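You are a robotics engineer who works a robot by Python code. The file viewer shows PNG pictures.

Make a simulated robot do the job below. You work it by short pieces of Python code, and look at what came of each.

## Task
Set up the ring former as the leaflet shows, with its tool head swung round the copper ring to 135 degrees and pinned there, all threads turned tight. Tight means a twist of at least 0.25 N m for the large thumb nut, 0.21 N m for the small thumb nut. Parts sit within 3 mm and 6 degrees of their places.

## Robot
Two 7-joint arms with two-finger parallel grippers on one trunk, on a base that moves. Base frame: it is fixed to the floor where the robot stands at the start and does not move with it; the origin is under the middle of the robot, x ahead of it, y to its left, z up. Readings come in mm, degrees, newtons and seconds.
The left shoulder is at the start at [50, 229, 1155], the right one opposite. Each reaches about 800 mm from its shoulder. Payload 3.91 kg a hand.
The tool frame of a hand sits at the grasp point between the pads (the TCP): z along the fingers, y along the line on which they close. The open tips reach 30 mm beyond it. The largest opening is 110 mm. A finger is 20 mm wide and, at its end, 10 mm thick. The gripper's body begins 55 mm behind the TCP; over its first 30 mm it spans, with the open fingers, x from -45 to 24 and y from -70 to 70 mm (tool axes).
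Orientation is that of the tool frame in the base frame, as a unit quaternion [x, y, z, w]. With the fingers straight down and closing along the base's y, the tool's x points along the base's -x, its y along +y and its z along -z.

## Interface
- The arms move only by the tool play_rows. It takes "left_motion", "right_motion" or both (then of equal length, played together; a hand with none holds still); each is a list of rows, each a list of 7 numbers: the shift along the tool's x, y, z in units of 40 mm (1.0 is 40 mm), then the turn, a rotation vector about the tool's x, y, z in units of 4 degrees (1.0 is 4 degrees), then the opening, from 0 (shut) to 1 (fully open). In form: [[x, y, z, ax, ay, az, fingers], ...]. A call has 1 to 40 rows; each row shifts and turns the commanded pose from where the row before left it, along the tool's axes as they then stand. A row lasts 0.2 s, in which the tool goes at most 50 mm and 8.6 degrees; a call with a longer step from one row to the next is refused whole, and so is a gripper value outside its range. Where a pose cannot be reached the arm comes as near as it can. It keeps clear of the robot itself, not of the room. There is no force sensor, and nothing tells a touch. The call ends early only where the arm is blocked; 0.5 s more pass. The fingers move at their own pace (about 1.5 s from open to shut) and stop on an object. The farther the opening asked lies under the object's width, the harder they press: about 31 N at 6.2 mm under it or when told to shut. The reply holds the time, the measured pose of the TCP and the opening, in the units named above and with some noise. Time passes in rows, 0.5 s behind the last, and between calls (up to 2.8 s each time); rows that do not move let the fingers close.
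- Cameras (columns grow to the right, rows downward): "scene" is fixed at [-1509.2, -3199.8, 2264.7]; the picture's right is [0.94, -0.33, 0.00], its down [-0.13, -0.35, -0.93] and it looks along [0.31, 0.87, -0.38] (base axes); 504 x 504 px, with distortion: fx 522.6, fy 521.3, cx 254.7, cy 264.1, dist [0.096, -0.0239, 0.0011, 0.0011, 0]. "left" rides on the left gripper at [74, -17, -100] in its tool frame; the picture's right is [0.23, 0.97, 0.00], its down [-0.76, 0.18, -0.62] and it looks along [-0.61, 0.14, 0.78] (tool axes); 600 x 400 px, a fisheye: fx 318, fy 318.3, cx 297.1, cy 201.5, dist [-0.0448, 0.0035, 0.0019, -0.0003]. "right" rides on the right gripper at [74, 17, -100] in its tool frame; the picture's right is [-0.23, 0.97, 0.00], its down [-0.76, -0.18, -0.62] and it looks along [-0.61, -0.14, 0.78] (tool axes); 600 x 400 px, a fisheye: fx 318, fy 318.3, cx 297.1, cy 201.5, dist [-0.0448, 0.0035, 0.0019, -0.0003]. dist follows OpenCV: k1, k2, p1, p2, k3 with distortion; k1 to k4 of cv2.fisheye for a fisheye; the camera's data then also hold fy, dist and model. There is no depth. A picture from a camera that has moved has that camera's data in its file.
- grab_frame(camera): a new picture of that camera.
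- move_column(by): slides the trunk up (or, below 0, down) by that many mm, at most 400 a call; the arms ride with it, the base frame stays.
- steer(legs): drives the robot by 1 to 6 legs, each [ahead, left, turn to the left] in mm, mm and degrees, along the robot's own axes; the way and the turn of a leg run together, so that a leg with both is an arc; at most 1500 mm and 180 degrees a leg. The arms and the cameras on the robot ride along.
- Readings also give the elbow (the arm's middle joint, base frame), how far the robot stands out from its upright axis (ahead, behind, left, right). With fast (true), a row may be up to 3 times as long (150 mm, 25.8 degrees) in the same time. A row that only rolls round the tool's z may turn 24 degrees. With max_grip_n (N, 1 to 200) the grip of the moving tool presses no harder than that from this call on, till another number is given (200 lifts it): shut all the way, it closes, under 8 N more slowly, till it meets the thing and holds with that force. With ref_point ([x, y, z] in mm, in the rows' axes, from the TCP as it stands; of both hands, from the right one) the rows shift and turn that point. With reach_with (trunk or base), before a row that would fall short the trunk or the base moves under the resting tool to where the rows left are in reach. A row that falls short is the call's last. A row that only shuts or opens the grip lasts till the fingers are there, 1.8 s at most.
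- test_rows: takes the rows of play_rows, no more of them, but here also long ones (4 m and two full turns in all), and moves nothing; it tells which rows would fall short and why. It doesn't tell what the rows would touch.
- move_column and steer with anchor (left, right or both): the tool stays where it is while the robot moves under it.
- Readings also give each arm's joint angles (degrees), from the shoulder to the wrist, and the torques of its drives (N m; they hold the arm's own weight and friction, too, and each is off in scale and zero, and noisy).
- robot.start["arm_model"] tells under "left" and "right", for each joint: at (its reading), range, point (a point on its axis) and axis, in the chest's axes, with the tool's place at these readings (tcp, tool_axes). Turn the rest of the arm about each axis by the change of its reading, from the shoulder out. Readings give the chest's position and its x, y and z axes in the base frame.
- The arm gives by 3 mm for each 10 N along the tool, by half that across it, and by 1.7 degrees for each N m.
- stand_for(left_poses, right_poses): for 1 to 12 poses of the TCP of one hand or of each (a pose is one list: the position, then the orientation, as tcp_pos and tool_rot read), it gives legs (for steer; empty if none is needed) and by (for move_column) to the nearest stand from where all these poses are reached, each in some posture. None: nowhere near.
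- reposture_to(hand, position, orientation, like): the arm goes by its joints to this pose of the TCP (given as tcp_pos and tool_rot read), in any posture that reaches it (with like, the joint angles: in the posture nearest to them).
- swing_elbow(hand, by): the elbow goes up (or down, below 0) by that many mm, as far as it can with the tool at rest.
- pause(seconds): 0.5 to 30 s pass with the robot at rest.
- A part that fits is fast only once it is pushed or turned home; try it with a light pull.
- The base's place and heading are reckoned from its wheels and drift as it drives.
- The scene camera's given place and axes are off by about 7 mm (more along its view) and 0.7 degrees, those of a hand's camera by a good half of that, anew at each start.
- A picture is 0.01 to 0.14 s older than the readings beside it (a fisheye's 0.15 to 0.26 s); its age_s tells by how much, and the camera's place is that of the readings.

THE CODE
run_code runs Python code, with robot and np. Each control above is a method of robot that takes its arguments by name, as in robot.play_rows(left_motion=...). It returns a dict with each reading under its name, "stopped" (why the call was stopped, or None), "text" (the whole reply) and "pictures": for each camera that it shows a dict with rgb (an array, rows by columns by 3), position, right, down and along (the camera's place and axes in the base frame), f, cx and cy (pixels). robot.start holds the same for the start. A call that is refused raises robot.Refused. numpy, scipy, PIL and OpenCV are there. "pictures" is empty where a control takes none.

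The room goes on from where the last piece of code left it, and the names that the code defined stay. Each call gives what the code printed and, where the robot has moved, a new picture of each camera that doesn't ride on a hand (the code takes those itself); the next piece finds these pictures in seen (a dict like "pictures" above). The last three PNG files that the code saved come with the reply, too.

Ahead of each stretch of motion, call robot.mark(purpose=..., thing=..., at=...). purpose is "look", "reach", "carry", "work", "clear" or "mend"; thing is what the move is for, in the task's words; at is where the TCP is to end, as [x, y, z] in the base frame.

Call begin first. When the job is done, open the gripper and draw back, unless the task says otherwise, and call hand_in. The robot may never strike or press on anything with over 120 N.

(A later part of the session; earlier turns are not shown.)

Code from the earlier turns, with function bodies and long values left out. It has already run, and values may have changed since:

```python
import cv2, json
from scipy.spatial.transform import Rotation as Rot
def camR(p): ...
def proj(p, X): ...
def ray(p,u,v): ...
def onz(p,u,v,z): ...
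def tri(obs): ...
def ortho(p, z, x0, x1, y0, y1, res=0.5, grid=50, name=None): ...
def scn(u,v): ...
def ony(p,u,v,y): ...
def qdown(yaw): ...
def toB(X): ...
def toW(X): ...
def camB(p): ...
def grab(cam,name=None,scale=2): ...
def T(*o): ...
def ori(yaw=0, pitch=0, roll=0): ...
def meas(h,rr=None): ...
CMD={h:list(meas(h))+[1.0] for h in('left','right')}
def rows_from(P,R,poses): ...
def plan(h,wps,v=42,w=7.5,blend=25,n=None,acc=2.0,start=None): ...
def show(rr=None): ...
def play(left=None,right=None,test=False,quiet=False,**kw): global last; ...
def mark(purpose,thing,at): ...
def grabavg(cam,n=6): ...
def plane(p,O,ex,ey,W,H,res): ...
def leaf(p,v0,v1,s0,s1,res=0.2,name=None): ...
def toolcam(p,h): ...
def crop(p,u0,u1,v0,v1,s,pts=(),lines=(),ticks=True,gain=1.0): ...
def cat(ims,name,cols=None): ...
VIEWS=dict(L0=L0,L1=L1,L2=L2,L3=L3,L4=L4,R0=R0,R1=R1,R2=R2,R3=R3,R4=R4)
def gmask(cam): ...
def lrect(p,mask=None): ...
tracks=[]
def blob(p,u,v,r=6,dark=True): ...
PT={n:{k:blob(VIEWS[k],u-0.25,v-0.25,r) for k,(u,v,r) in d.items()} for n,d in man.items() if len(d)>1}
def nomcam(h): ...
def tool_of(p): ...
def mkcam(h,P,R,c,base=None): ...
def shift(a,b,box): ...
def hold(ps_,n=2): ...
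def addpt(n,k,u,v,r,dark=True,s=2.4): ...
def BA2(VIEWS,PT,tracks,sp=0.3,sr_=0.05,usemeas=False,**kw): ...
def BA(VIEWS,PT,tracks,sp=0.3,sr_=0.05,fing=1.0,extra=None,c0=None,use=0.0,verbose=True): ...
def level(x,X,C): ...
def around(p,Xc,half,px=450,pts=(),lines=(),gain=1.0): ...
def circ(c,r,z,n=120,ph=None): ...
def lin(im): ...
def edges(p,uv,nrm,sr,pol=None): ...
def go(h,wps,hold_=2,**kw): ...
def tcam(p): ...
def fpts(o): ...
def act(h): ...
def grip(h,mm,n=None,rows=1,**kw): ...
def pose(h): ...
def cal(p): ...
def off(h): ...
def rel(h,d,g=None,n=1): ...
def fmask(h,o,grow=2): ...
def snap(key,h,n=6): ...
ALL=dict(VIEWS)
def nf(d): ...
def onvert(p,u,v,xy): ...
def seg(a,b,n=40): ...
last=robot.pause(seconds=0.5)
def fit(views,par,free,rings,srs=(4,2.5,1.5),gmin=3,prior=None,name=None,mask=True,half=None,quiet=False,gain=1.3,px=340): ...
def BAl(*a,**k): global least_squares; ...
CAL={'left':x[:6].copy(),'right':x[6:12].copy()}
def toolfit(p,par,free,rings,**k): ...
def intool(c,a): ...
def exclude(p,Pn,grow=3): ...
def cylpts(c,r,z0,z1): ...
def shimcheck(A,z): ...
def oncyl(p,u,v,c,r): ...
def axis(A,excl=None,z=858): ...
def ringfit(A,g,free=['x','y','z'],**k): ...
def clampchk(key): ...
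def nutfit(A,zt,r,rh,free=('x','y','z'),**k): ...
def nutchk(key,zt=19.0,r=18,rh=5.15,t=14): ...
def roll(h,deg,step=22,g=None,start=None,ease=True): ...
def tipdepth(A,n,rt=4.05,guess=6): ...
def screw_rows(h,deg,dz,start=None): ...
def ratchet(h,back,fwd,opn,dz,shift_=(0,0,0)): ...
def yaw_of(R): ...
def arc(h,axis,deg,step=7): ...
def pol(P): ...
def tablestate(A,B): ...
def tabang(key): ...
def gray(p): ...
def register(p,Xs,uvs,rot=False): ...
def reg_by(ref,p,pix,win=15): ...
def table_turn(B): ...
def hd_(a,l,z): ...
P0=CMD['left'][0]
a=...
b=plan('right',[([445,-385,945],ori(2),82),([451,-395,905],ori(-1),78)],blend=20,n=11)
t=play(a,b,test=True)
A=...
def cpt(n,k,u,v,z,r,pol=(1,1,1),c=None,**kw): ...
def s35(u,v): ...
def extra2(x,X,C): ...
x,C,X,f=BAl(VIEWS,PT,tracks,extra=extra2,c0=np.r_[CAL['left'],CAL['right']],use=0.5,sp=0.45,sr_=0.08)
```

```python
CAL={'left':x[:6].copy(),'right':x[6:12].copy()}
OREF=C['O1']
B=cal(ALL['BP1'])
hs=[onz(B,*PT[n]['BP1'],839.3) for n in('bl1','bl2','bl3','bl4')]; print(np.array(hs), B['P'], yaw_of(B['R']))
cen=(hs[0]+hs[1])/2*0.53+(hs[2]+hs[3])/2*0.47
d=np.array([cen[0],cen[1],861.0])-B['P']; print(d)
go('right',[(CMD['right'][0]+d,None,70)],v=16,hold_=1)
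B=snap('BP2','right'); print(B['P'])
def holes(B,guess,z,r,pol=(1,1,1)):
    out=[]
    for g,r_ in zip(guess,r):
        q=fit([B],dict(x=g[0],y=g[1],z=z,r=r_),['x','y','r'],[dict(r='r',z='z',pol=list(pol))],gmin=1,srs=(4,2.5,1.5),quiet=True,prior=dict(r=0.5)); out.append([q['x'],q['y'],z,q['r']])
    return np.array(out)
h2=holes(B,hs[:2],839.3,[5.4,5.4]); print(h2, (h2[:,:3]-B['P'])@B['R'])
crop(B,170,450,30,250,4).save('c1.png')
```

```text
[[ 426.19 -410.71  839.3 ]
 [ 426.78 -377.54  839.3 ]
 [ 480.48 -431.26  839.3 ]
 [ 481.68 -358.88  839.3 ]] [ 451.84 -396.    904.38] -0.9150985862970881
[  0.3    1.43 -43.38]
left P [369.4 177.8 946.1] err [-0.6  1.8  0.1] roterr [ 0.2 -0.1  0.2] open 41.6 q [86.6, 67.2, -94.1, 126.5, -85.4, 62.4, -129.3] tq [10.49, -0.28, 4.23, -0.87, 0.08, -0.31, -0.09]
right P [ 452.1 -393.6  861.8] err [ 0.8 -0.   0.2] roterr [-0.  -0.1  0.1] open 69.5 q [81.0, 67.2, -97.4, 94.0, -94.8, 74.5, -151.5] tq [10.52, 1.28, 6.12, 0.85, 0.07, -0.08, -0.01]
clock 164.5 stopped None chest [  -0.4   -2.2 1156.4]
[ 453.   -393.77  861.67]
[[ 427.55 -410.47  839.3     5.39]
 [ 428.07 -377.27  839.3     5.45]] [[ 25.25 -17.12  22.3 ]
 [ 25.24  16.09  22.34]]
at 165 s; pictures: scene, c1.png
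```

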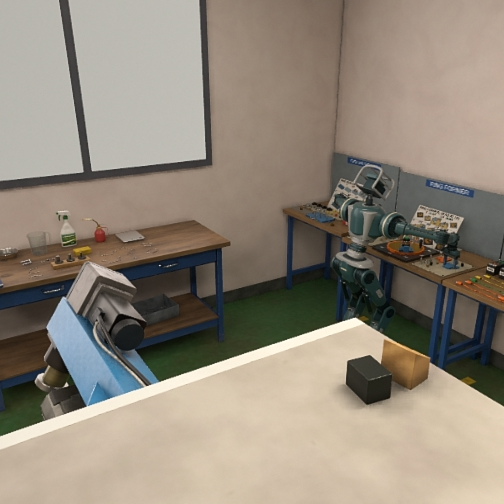

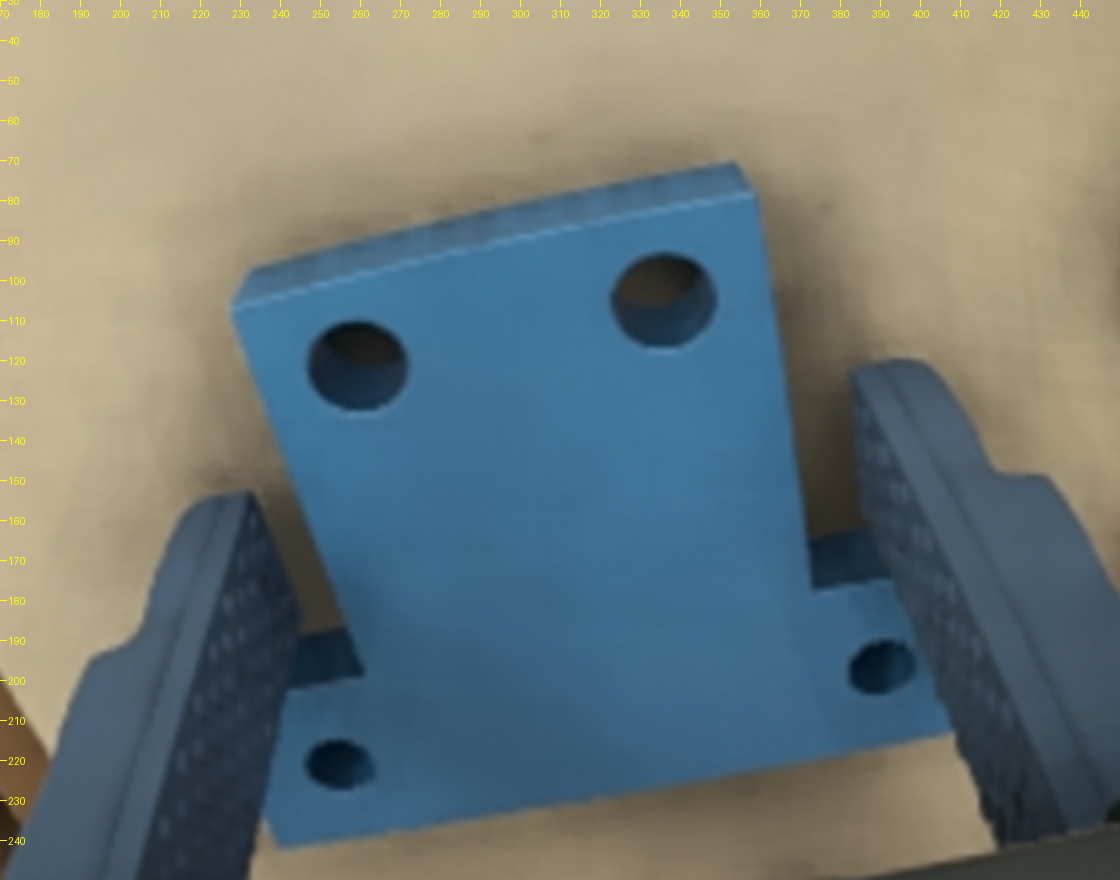

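```python
B['mask']=None; Bm=dict(B); Bm['mask']=np.ones((400,600),np.uint8)
h4=holes(Bm,[h+[1.2,0.2,0] for h in hs],839.3,[5.4,5.4,4.5,4.5]); T4=(h4[:,:3]-B['P'])@B['R']; print(T4,h4[:,3])
grip('right',0,quiet=True); print(last['right_opening'])
mark('carry','blue plate',hd_(68,0,905))
go('right',[(CMD['right'][0]+[0,0,18],None)],v=9,acc=1,hold_=1)
B=snap('BP3','right')
g=[B['P']+B['R']@t for t in T4]; z=B['P'][2]-22.3
h3=holes(B,g[:2],z,[5.4,5.4]); T2=(h3[:,:3]-B['P'])@B['R']; print(T2,h3[:,3])
crop(B,170,450,30,250,4).save('c1.png')
```

```text
[[ 25.25 -17.12  22.3 ]
 [ 25.24  16.09  22.34]
 [-29.49 -36.75  22.4 ]
 [-29.51  35.67  22.48]] [5.39 5.45 4.55 4.47]
56.0
left P [369.2 178.6 945.8] err [-0.8  2.6 -0.2] roterr [ 0.3 -0.1  0.3] open 41.6 q [86.6, 67.1, -94.1, 126.4, -85.5, 62.4, -129.3] tq [10.63, -1.15, 4.32, -0.73, 0.12, -0.29, -0.04]
right P [ 451.5 -393.7  879.6] err [ 0.2 -0.1 -0. ] roterr [-0.  -0.1  0.1] open 56.0 q [82.6, 67.9, -96.2, 94.9, -94.0, 77.2, -151.4] tq [12.45, 0.89, 7.48, 0.76, 0.0, -0.11, -0.09]
clock 166.5 stopped None chest [  -0.1   -2.3 1156.4]
[[ 25.46 -16.57  22.24]
 [ 25.31  16.56  22.3 ]] [5.58 5.5 ]
at 166 s; pictures: scene, c1.png
```

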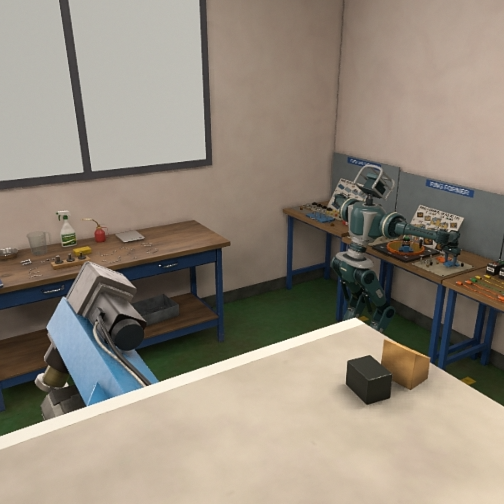

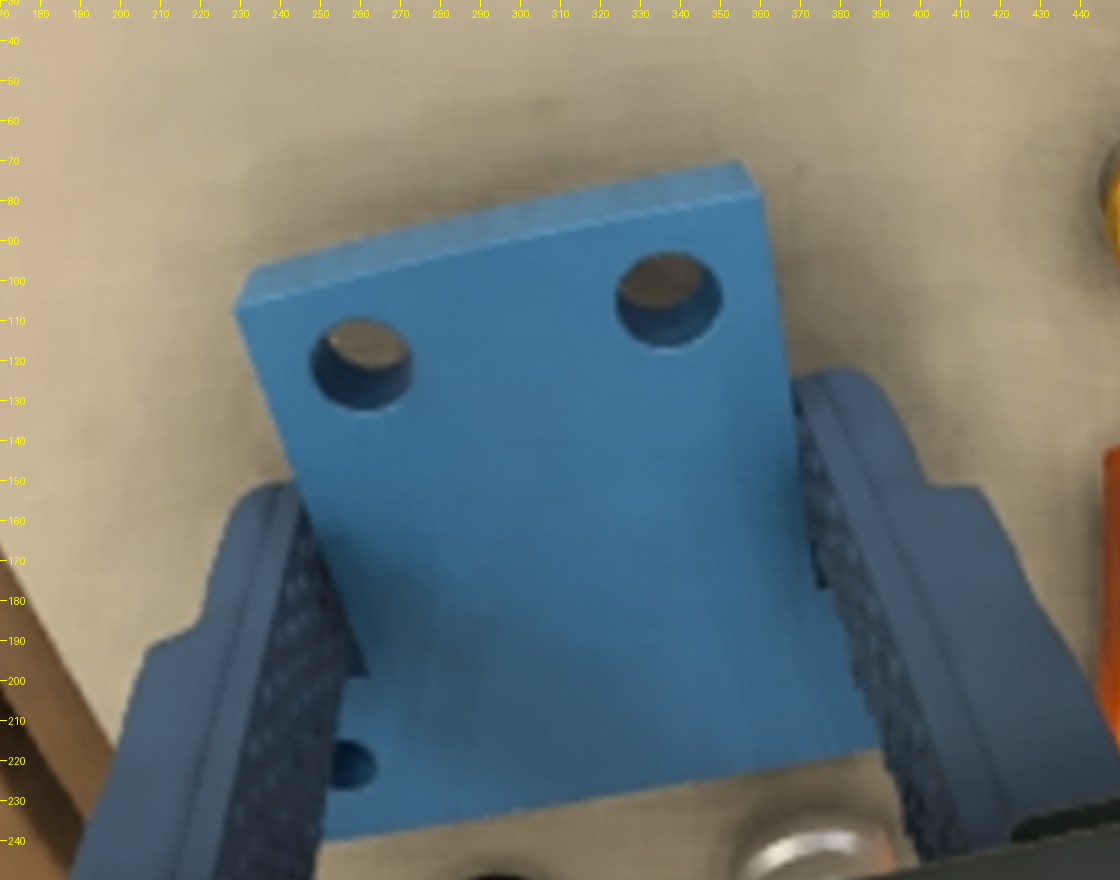

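```python
c1,c2=onz(B,228.3,107,z),onz(B,360,78,z); print('stem width',np.linalg.norm(c1-c2), (c1-B['P'])@B['R'], oncyl if 0 else '', onvert(B,354.5,70,c2[:2])-B['P'])
M=np.array([370.65,-63.98,0]); Rt=ori(-134.7); ea=-Rt[:,0]*[1,1,0]; print(ea)
fin=M-29.4*ea; P0=CMD['right'][0]
stop=fin+48*ea+[0,0,976]-np.array([0.3,0,0])
b=plan('right',[(P0+[-5,15,65],ori(-20)),([375,-200,985],ori(-85)),(stop+25*ea+[0,0,4],ori(-125)),(stop,Rt)],w=8.2,blend=30)
t=play(right=b,test=True)
if 'every row' in t['text']:
    play(right=hold(b))
    B=snap('BP4','right'); A=snap('BP4l','left',n=8)
    crop(B,100,500,0,260,3.5).save('c2.png'); crop(A,0,220,0,200,4,gain=1.2).save('c1.png')
```

```text
stem width 55.88784427616823 [ 35.44 -27.9   22.2 ]  [-34.84  28.45 -35.  ]
[-0.7  -0.71 -0.  ]
19 rows; every row is in reach
left P [368.9 178.7 945.8] err [-1.1  2.7 -0.2] roterr [ 0.1 -0.1  0.2] open 41.6 q [90.1, 67.0, -97.2, 126.5, -84.3, 61.7, -129.3] tq [10.73, -0.64, 4.22, -0.94, 0.1, -0.25, -0.08]
right P [357.4 -76.7 975.9] err [ 0.1  0.5 -0.1] roterr [ 0.  -0.1  0.2] open 0.0 q [95.6, 31.2, -93.2, 119.1, -86.2, 87.4, 42.1] tq [11.74, -0.21, 5.86, 0.06, -0.07, -0.18, -0.13]
clock 170.7 stopped None chest [   0.9   -3.1 1153.3]
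at 171 s; pictures: scene, c2.png, c1.png
```

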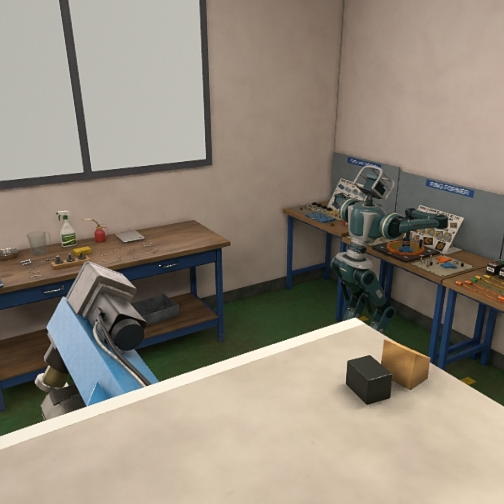

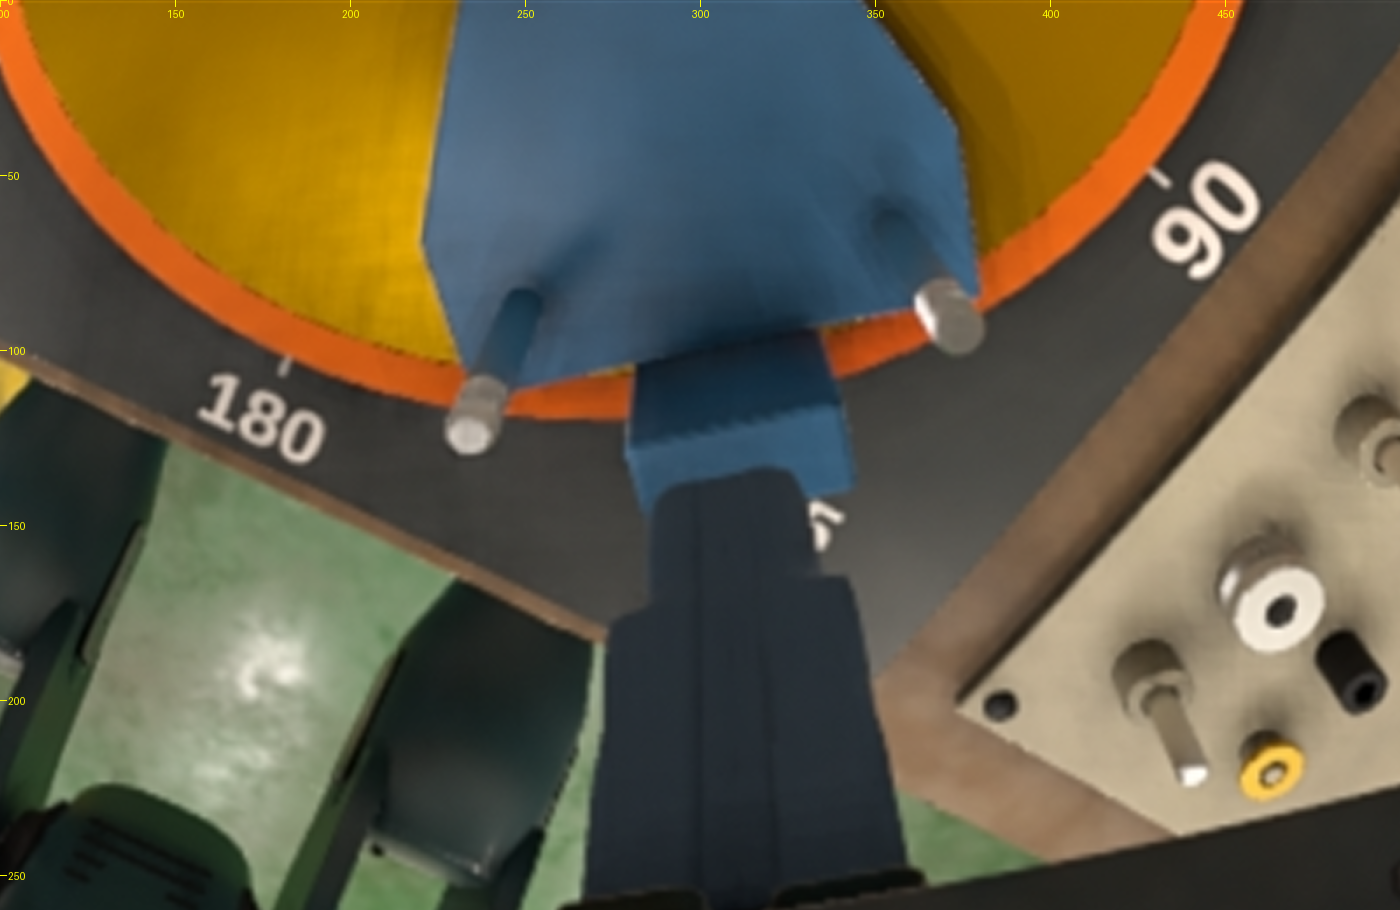

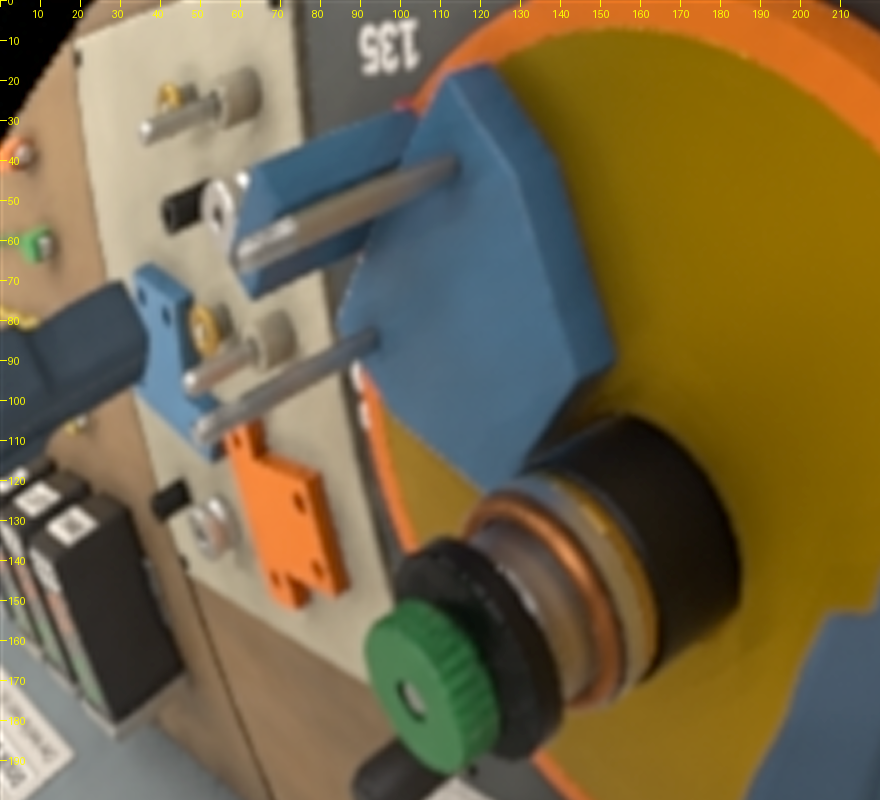

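```python
ST=[dict(r='r',z='z',side='far'),dict(r='r',z='z',side='near',sr=1.2)]
s2=fit([B],dict(x=345.2,y=-38.3,z=932,r=3.2),['x','y','r'],[dict(r='r',z='z',pol=[-1,-1,-1])],gmin=1,srs=(3,2,1.5),px=450,half=7)
s1=fit([B],dict(x=396.1,y=-89.7,z=932,r=3.4),['x','y','r'],[dict(r='r',z='z',side='far')],gmin=1,srs=(3,2,1.5),px=450,half=7)
LPIX=[(96,7,839),(100,12,839),(19.8,13.5,829),(46,139.5,829),(102.4,174.4,935),(70,69.7,920),(65,73,920),(153,88,858),(75,124,837.5),(80,141.5,837.5),(113,16,876),(184,150,858)]
def regL(A,idx=None): return reg_by(OREF,A,[LPIX[i] for i in (idx or range(len(LPIX)))],win=11)
Aq=regL(A)
cat(s2['ims']+s1['ims']+[crop(Aq,20,80,55,125,9,gain=1.2)],'c1.png')
```

```text
{'x': 345.35, 'y': -38.96, 'z': 932.0, 'r': 2.99} n 93 med 0.11
{'x': 396.82, 'y': -88.53, 'z': 932.0, 'r': 3.85} n 48 med 0.06
reg [ 0.51 -0.06 -0.56  0.03 -0.14 -0.01] res 0.28
at 171 s; pictures: c1.png
```

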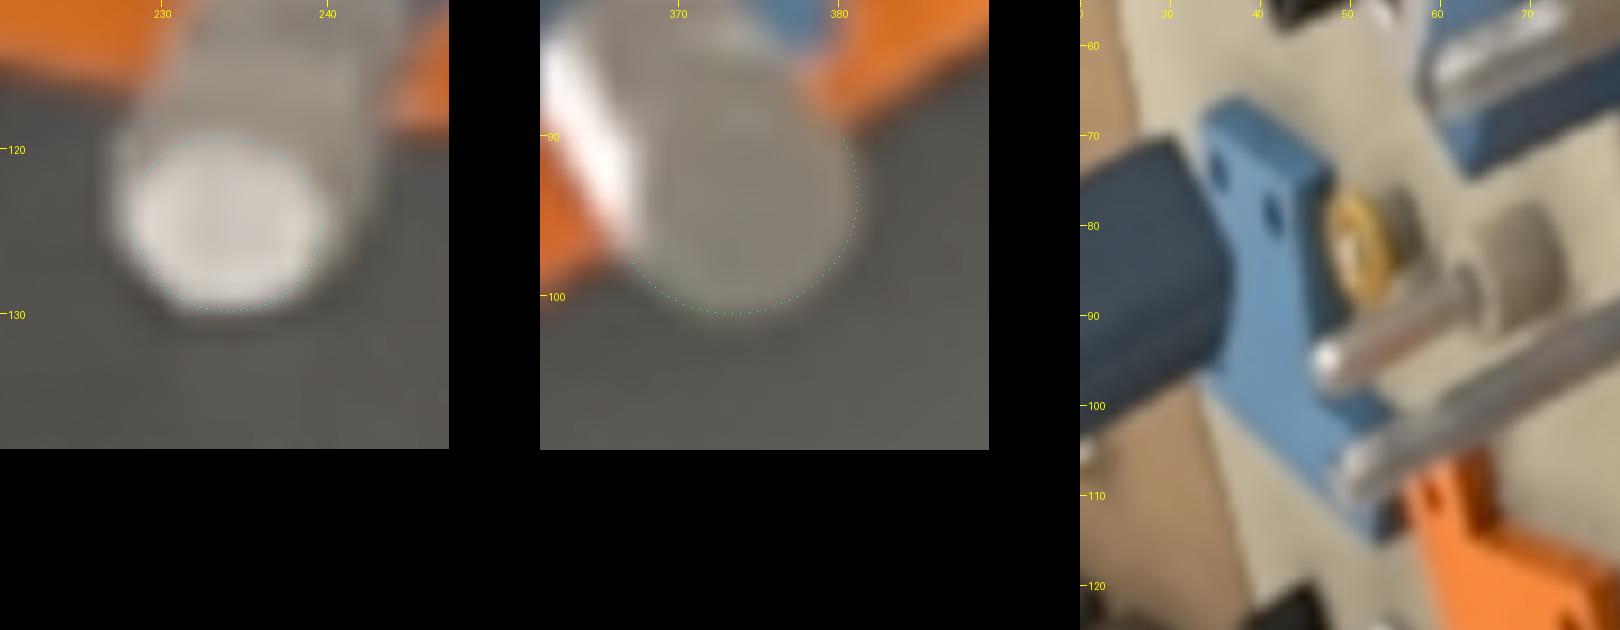

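```python
p1_,p2_=onz(Aq,35.5,74.2,839.3),onz(Aq,41.7,78.9,839.3); print(p1_,p2_,np.linalg.norm(p1_-p2_))
yw=np.degrees(np.arctan2(-(p2_-p1_)[0],(p2_-p1_)[1])); print(yw)
cen=(p1_+p2_)/2+25.5*np.array([np.cos(np.radians(yw)),np.sin(np.radians(yw)),0]); print(cen)
mark('mend','blue plate',[cen[0],cen[1],860])
P0=CMD['right'][0]
b=plan('right',[([385,-200,985],ori(-85),70),([cen[0]-8,cen[1]+15,945],ori(yw-12),78),([cen[0],cen[1],915],ori(yw),78)],w=8.4,blend=25)
play(right=hold(b))
B=snap('BP5','right'); crop(B,100,500,0,260,3.5).save('c2.png')
```

```text
[ 423.43 -387.99  839.3 ] [ 430.32 -355.65  839.3 ] 33.06241541037552
-12.029507893755802
[ 451.82 -377.13  839.3 ]
left P [369.  178.8 945.7] err [-1.   2.8 -0.3] roterr [ 0.1 -0.1  0.2] open 41.6 q [89.5, 67.0, -97.7, 126.4, -85.0, 61.0, -129.4] tq [10.44, -1.51, 4.21, -0.27, 0.16, -0.28, 0.01]
right P [ 452.5 -377.4  915.2] err [ 0.7 -0.3  0.2] roterr [-0.1  0.1  0.1] open 78.2 q [87.1, 67.2, -95.9, 97.7, -92.3, 81.9, -137.4] tq [10.93, 0.12, 6.24, 0.9, -0.06, 0.01, -0.03]
clock 174.6 stopped None chest [   1.    -1.7 1157.4]
at 175 s; pictures: scene, c2.png
```

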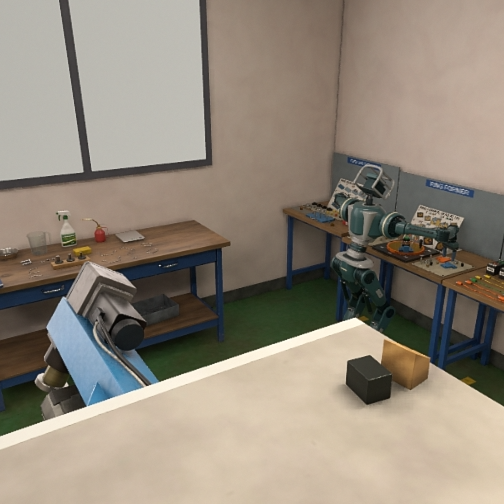

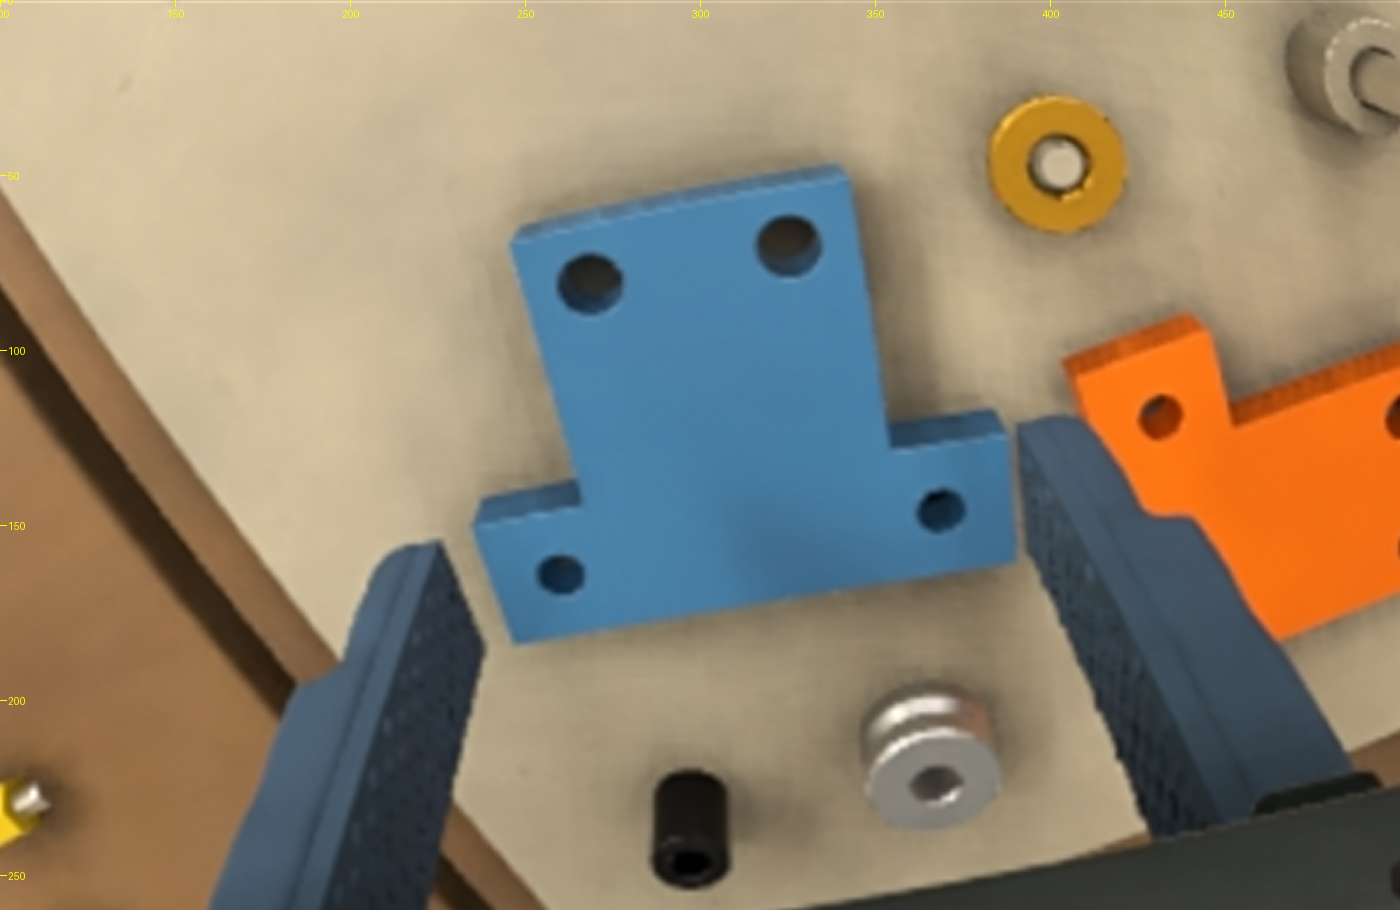

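```python
def platefit(B,pix,z,rs=(5.4,5.4,4.5,4.5)):
    Bm=dict(B); Bm['mask']=np.ones((400,600),np.uint8)
    h=holes(Bm,[onz(B,*p,z) for p in pix],z,rs); m1=h[:2,:3].mean(0); m2=h[2:,:3].mean(0); e=(m2-m1)/np.linalg.norm(m2-m1)
    l=(h[3]-h[2])[:3]; l/=np.linalg.norm(l); ang=np.degrees(np.arctan2(e[1]-l[0],e[0]+l[1]))
    print(h,'len',np.linalg.norm(m2-m1).round(2),'w',np.linalg.norm(h[3,:2]-h[2,:2]).round(2),'yaw',ang.round(2)); return h,m1,m2,ang
h,m1,m2,ang=platefit(B,[s35(*p) for p in((590,284),(789,245),(561,574),(941,510))],839.3)
cen=m1+(m2-m1)/np.linalg.norm(m2-m1)*27.0
d=np.array([cen[0],cen[1],859.3])-B['P']; print(d)
Rn=Rot.from_euler('z',ang-yaw_of(B['R']),degrees=True).as_matrix()@CMD['right'][1]
go('right',[(CMD['right'][0]+d*[1,1,0.45],Rn,72),(CMD['right'][0]+d,Rn,68)],v=16,hold_=1)
B=snap('BP6','right'); print(B['P'])
Bm=dict(B); Bm['mask']=np.ones((400,600),np.uint8)
h4=holes(Bm,h,839.3,[5.4,5.4,4.5,4.5]); T4=(h4[:,:3]-B['P'])@B['R']; print(T4,h4[:,3])
crop(B,170,450,30,250,4).save('c1.png')
```

```text
[[ 422.83 -387.61  839.3     5.37]
 [ 430.57 -355.45  839.3     5.34]
 [ 471.1  -419.24  839.3     4.45]
 [ 488.12 -349.15  839.3     4.49]] len 54.41 w 72.12 yaw -13.55
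[ -0.04  -1.4  -55.4 ]
left P [369.  178.8 945.7] err [-1.   2.8 -0.3] roterr [ 0.1 -0.1  0.2] open 41.6 q [89.5, 67.0, -97.7, 126.4, -85.0, 61.0, -129.4] tq [10.33, -0.98, 4.37, -0.78, 0.11, -0.26, -0.05]
right P [ 451.9 -378.3  860.4] err [0.1 0.2 0.8] roterr [0.  0.  0.1] open 68.6 q [80.9, 65.7, -97.7, 95.1, -95.4, 74.5, -136.0] tq [10.62, 1.3, 5.9, 1.09, -0.08, -0.14, -0.03]
clock 176.1 stopped None chest [   1.    -1.7 1157.4]
[ 452.43 -378.05  859.7 ]
[[ 26.62 -15.67  20.51]
 [ 26.71  17.03  20.45]
 [-27.22 -34.8   20.37]
 [-27.05  36.47  20.25]] [5.39 5.34 4.42 4.36]
at 176 s; pictures: scene, c1.png
```

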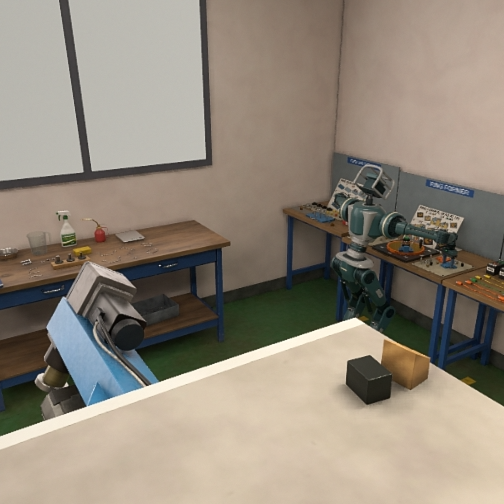

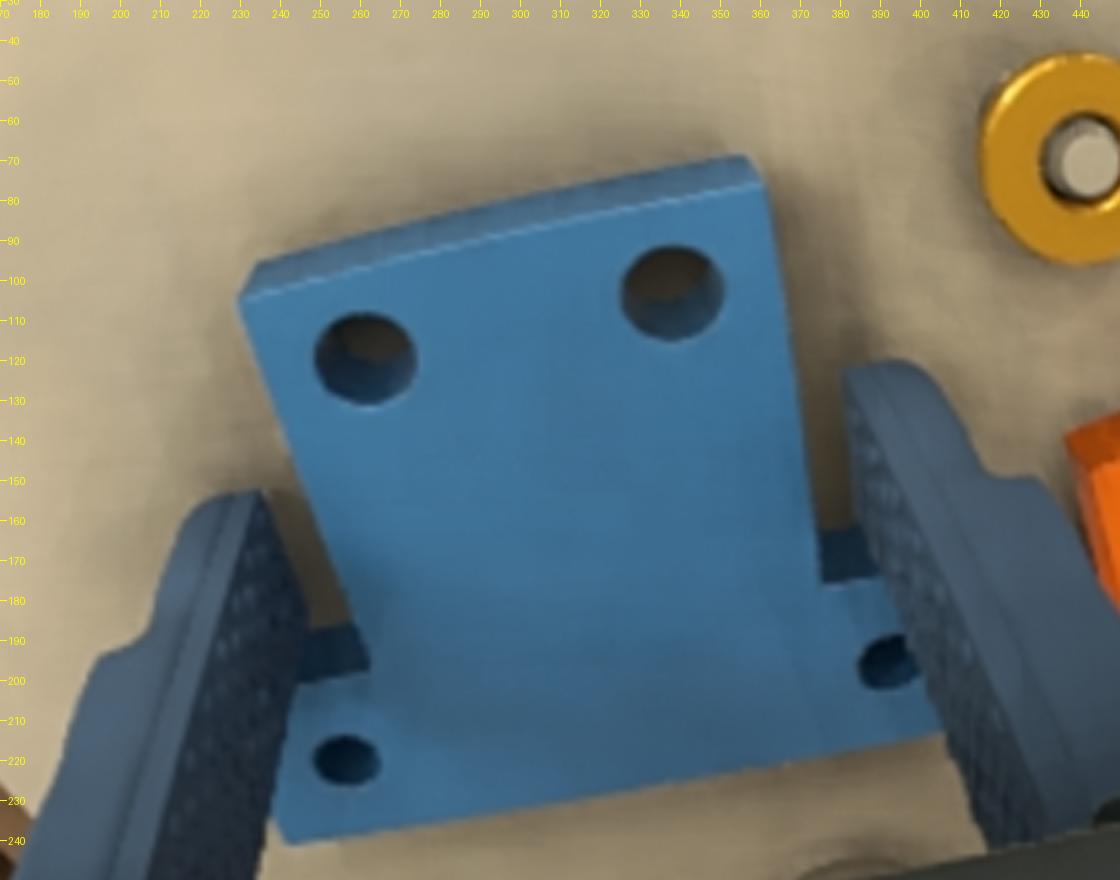

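```python
a=rel('right',B['R']@np.array([0,0.6,2.0])); a+=[(a[-1][0],a[-1][1],0.0)]
play(right=a,quiet=True); print(last['right_opening'],last['right_joint torques'])
def plate_inhand(B,zt,x0=26.5):
    q=fit([tcam(B)],dict(x=x0,y=0,z=zt,k=0,r=5.42),['x','y','z','k'],[dict(x='x+k*0.289',y='y-16.55',r='r',z='z',pol=[1,1,1]),dict(x='x-k*0.289',y='y+16.55',r='r',z='z',pol=[1,1,1])],gmin=1,srs=(4,2.5,1.5),px=400); return q
B=snap('BP7','right'); q=plate_inhand(B,20)
mark('mend','blue plate',hd_(68,0,905))
go('right',[(CMD['right'][0]+[0,0,75],None)],v=18,acc=2,hold_=1)
B=snap('BP8','right'); q=plate_inhand(B,20)
crop(B,170,450,30,250,4).save('c1.png')
```

```text
55.7 [9.91, 1.11, 5.46, 0.84, 0.04, -0.12, -0.05]
{'x': 26.09, 'y': -0.1, 'z': 18.81, 'k': -0.04, 'r': 5.42} n 184 med 0.13
left P [369.2 178.5 945.7] err [-0.8  2.5 -0.3] roterr [0.4 0.1 0.1] open 41.6 q [89.5, 67.0, -97.7, 126.4, -85.0, 61.0, -129.4] tq [10.58, -1.08, 4.29, -0.91, 0.09, -0.33, -0.06]
right P [ 453.3 -377.1  932. ] err [ 1.4  0.9 -0.6] roterr [0.  0.1 0.1] open 55.7 q [87.3, 67.8, -93.0, 98.2, -91.7, 84.8, -136.0] tq [13.13, 0.65, 8.27, 0.36, 0.08, -0.04, -0.1]
clock 179.2 stopped None chest [   1.2   -2.  1157.4]
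{'x': 26.24, 'y': -0.11, 'z': 18.57, 'k': -0.02, 'r': 5.42} n 123 med 0.15
at 179 s; pictures: scene, c1.png
```

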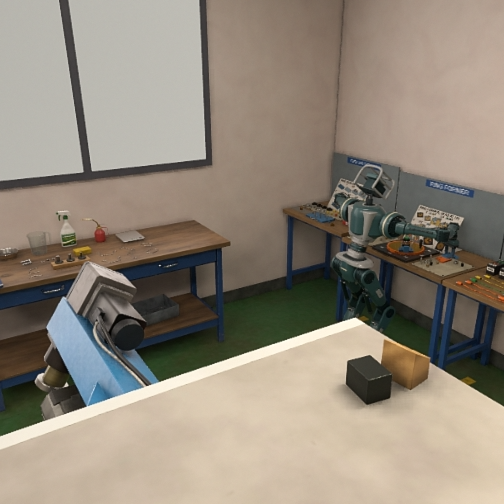

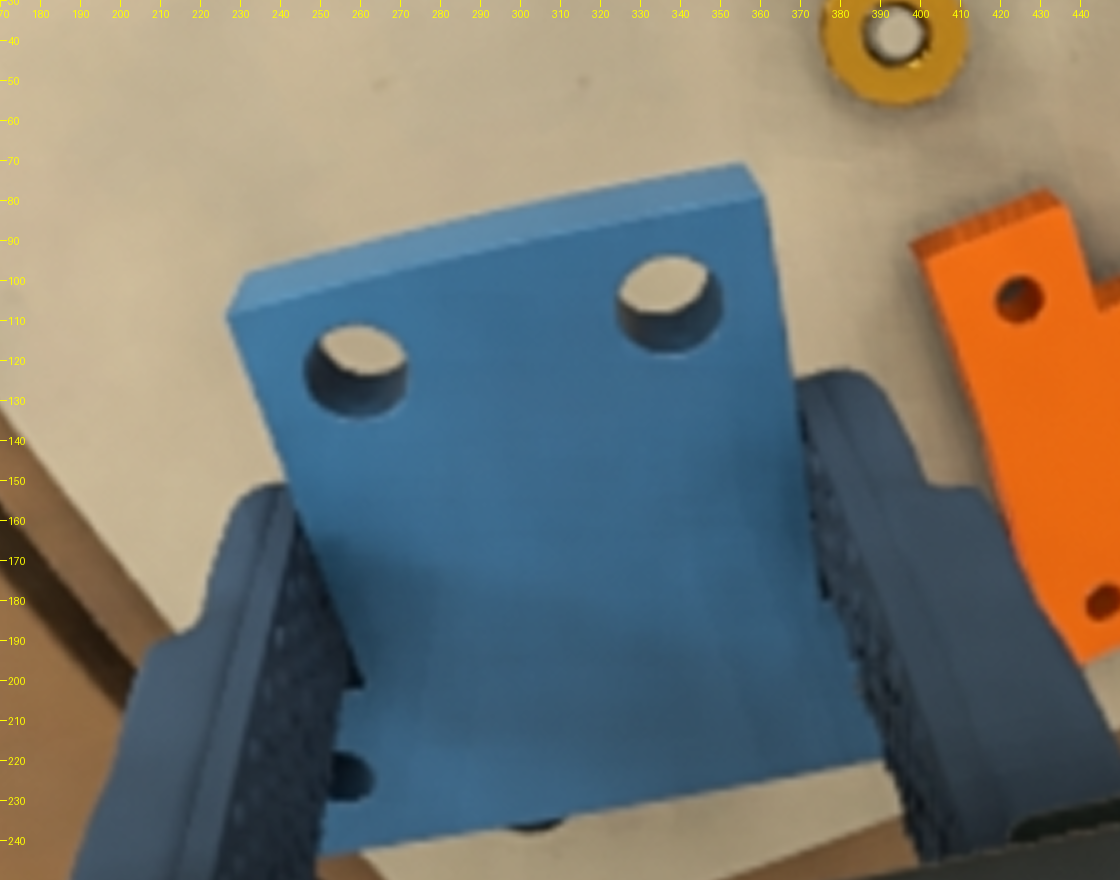

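```python
M=np.array([371.0,-64.0,0]); Rt=ori(-134.5); ea=-Rt[:,0]*[1,1,0]
fin=M-28.25*ea; P0=CMD['right'][0]
tgt=fin+[0,0,966.5]-np.array([0.2,0.3,0])
mark('carry','blue plate',fin+[0,0,907])
b=plan('right',[([420,-290,975],ori(-48)),([390,-130,980],ori(-110)),(tgt+[0,-5,11],ori(-132)),(tgt,Rt)],w=7,v=30,blend=18,acc=3)
play(right=hold(b))
B=snap('BP9','right'); A=snap('BP9l','left',n=8)
q=plate_inhand(B,18.7)
crop(B,100,500,0,260,3.5).save('c2.png'); crop(A,0,220,0,200,4,gain=1.2).save('c1.png')
```

```text
left P [369.1 178.7 945.7] err [-0.9  2.7 -0.3] roterr [ 0.2 -0.1  0.3] open 41.6 q [90.1, 67.0, -97.2, 126.5, -84.3, 61.7, -129.3] tq [10.12, -0.4, 4.07, -0.86, 0.14, -0.34, -0.1]
right P [390.3 -44.2 965.7] err [-0.3 -0.1 -0.8] roterr [-0.1 -0.   0.1] open 55.7 q [94.5, 23.8, -94.4, 108.2, -86.9, 86.4, 38.4] tq [15.09, 0.61, 7.67, 0.35, 0.01, -0.03, -0.1]
clock 183.9 stopped None chest [  -0.1   -3.5 1152.3]
{'x': 25.88, 'y': -0.19, 'z': 18.77, 'k': -0.19, 'r': 5.42} n 161 med 0.15
at 184 s; pictures: scene, c2.png, c1.png
```

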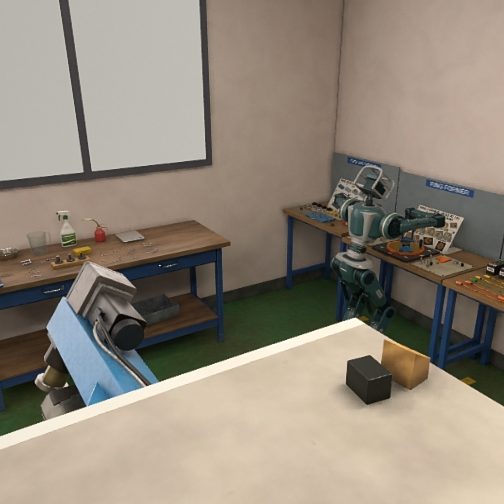

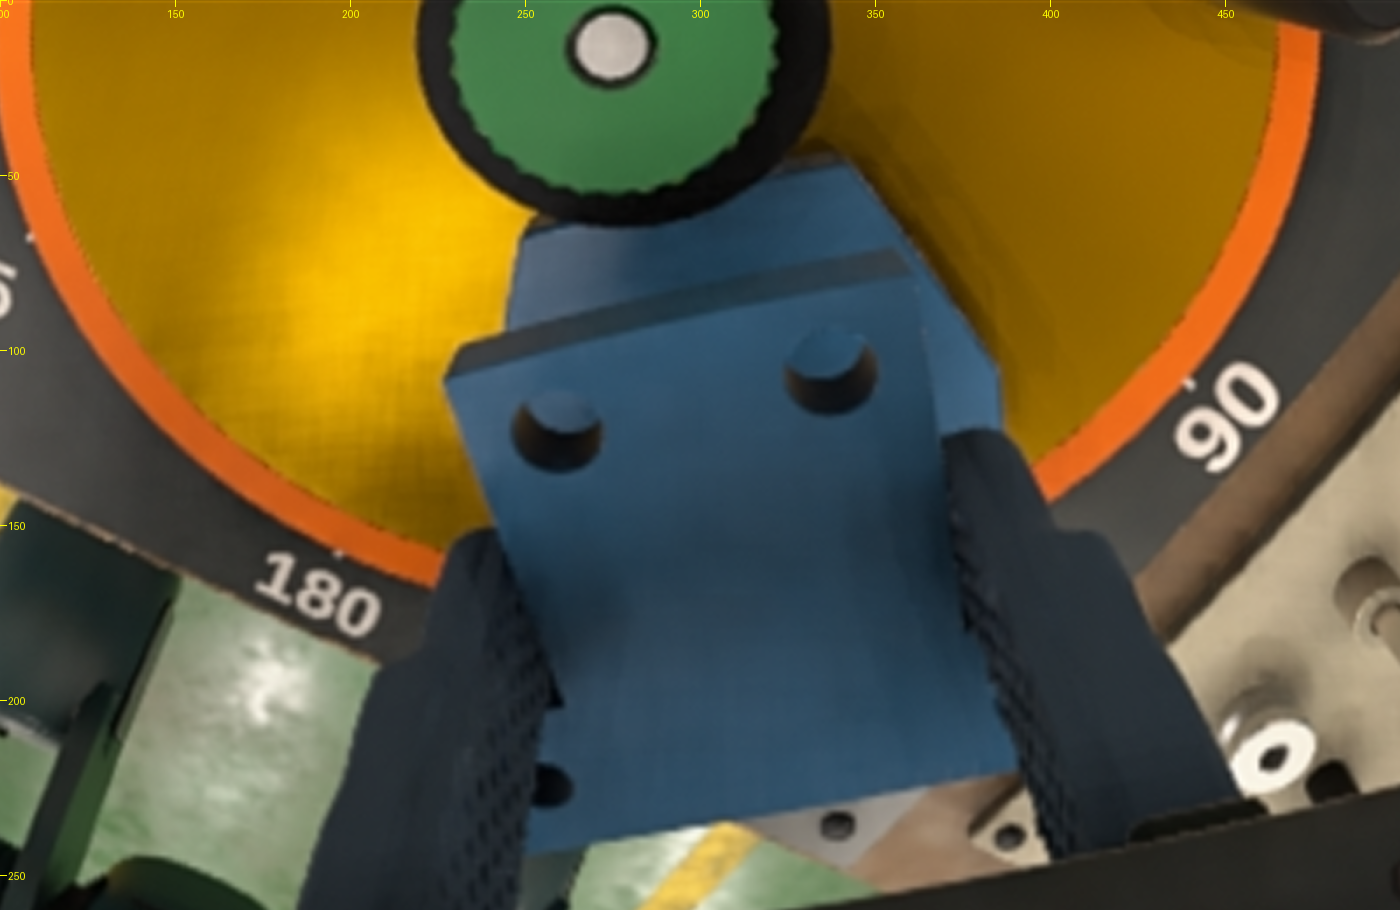

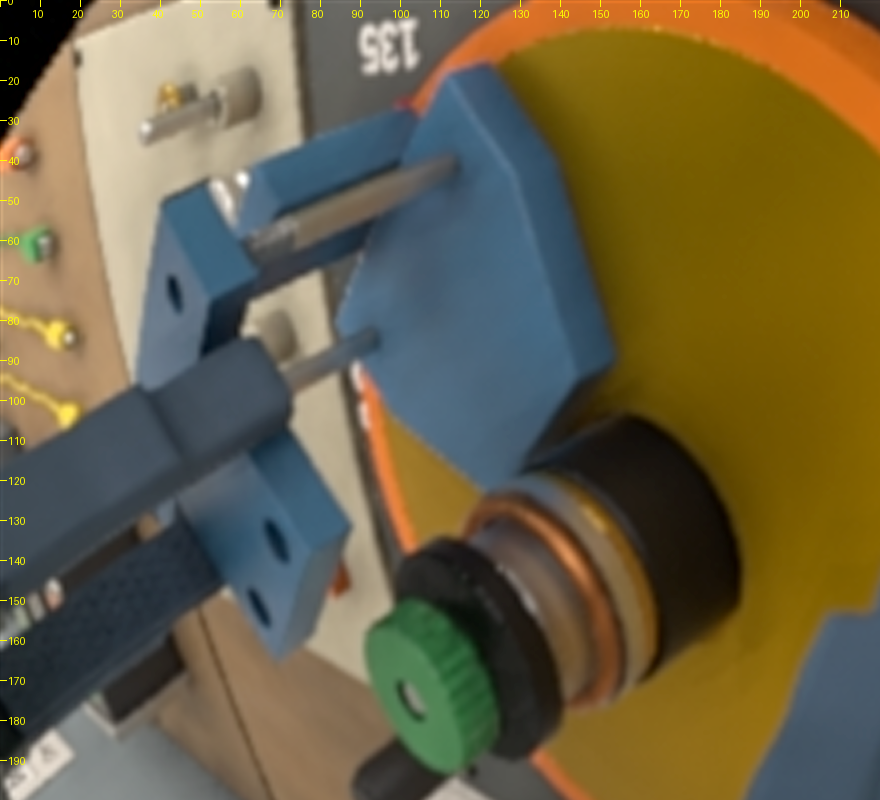

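```python
def hubtip(B): 
    return fit([B],dict(x=439.5,y=4.7,z=933,r=4.05),['x','y','r'],[dict(r='r',z='z',pol=[-1,-1,-1])],gmin=2,srs=(4,2.5,1.5),mask=False)
def patch_shift(ref,p,c,z,half=14,res=0.25):
    O=np.array([c[0]+half,c[1]+half,z]); f=lambda q:cv2.GaussianBlur(cv2.cvtColor(plane(q,O,[0,-1,0],[-1,0,0],2*half,2*half,res),cv2.COLOR_RGB2GRAY).astype(np.float32),(0,0),1.5)
    a,b=f(ref),f(p); m=14; cc=cv2.matchTemplate(b,a[m:-m,m:-m],cv2.TM_CCOEFF_NORMED); j,i=np.unravel_index(cc.argmax(),cc.shape)
    if 0<i<2*m and 0<j<2*m:
        i2=i+0.5*(cc[j,i-1]-cc[j,i+1])/(cc[j,i-1]-2*cc[j,i]+cc[j,i+1]); j2=j+0.5*(cc[j-1,i]-cc[j+1,i])/(cc[j-1,i]-2*cc[j,i]+cc[j+1,i])
    else: i2,j2=i,j
    return np.array([-(j2-m)*res,-(i2-m)*res,cc.max()])
B4=cal(ALL['BP4'])
for c,z in((onz(B4,175,122,838.5),838.5),(onz(B4,445,64,838.5),838.5),(onz(B4,373,36,876),876)): print(c,patch_shift(B4,B,c,z,12))
ht=hubtip(B)
Hs=np.array([B['P']+B['R']@[26.1-54.4,-0.12+s*36.05,18.75] for s in(-1,1)]); print('holes',Hs,'yaw',yaw_of(B['R']))
print('rel hub',[ (np.hypot(h[0]-ht['x'],h[1]-ht['y']).round(2), np.degrees(np.arctan2(h[1]-ht['y'],h[0]-ht['x'])).round(2)) for h in Hs])
Aq=regL(A,[0,1,2,4,7,10,11])
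u,v=blob(Aq,43.7,73.3,5); print('left sees hole',(u,v),proj(Aq,Hs[0]),'stud line',proj(Aq,[345.15,-38.31,Hs[0][2]]),proj(Aq,[345.15,-38.31,880]))
cat([crop(Aq,30,120,30,90,10,pts=[Hs[0]],lines=[seg([345.15,-38.31,876],[345.15,-38.31,950],100)],gain=1.3)],'c1.png')
```

```text
[274.63   2.79 838.5 ] [-1.83 -0.52  0.99]
[ 441.35 -158.28  838.5 ] [-1.41 -0.95  1.  ]
[420.58 -86.06 876.  ] [-0.06  1.79  0.81]
{'x': 438.65, 'y': 4.92, 'z': 933.0, 'r': 4.07} n 93 med 0.06
holes [[345.04 -38.67 946.72]
 [396.66 -89.   946.76]] yaw -134.27283736358592
rel hub [(np.float64(103.27), np.float64(-155.03)), (np.float64(102.88), np.float64(-114.09))]
reg [ 0.45 -0.27 -0.17  0.07 -0.14  0.01] res 0.4
left sees hole (np.float64(43.55237577733504), np.float64(73.06689609370284)) [43.99 72.11] stud line [44.16 72.27] [106.51  44.28]
at 184 s; pictures: c1.png
```

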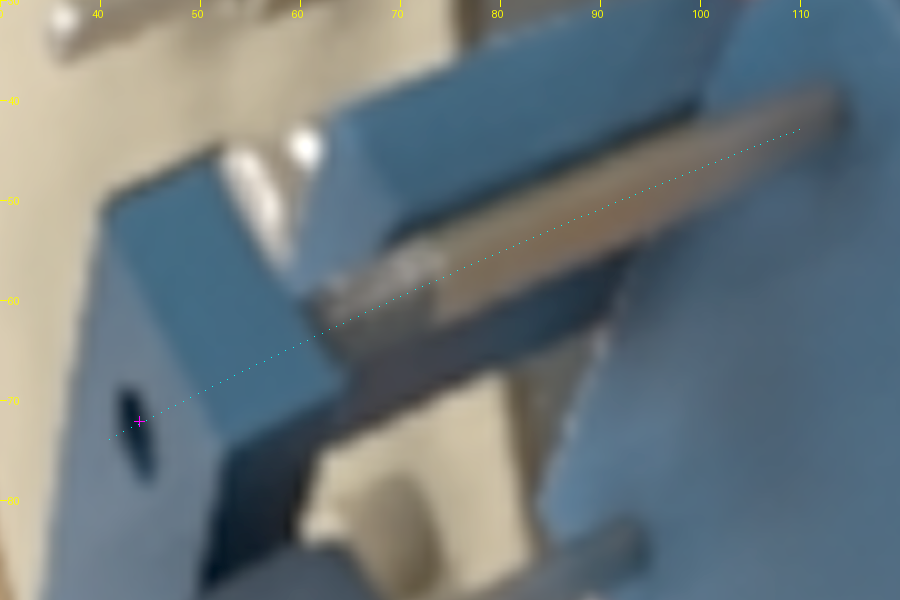

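```python
P0=CMD['right'][0]; R_=Rot.from_euler('z',-0.1,degrees=True).as_matrix()@CMD['right'][1]; d=np.array([-0.7,-0.4,0])
play(right=hold([(P0+d+[0,0,-z],R_,0) for z in(1,3,5.5,8,10)],1))
B=snap('BP10','right'); A=snap('BP10l','left',n=8); q=plate_inhand(B,18.7); ht=hubtip(B); print(B['P'])
cat([crop(B,170,450,30,250,2.5),crop(A,30,120,30,100,8,gain=1.3)],'c1.png')
```

```text
left P [369.2 178.7 945.6] err [-0.8  2.7 -0.4] roterr [ 0.2 -0.1  0.3] open 41.6 q [90.1, 67.1, -97.2, 126.5, -84.3, 61.7, -129.3] tq [10.25, -1.36, 4.17, -1.02, 0.08, -0.28, -0.04]
right P [390.2 -43.7 955.6] err [ 0.3  0.9 -0.9] roterr [-0.1 -0.   0.3] open 55.7 q [93.6, 23.8, -95.1, 108.5, -88.0, 85.6, 38.7] tq [14.67, -0.19, 7.63, -0.03, 0.04, -0.1, -0.05]
clock 185.4 stopped None chest [  -0.1   -3.5 1152.3]
{'x': 25.94, 'y': -0.18, 'z': 18.68, 'k': -0.26, 'r': 5.42} n 165 med 0.18
{'x': 440.27, 'y': 4.98, 'z': 933.0, 'r': 4.04} n 78 med 0.06
[390.48 -43.53 955.38]
at 185 s; pictures: scene, c1.png
```

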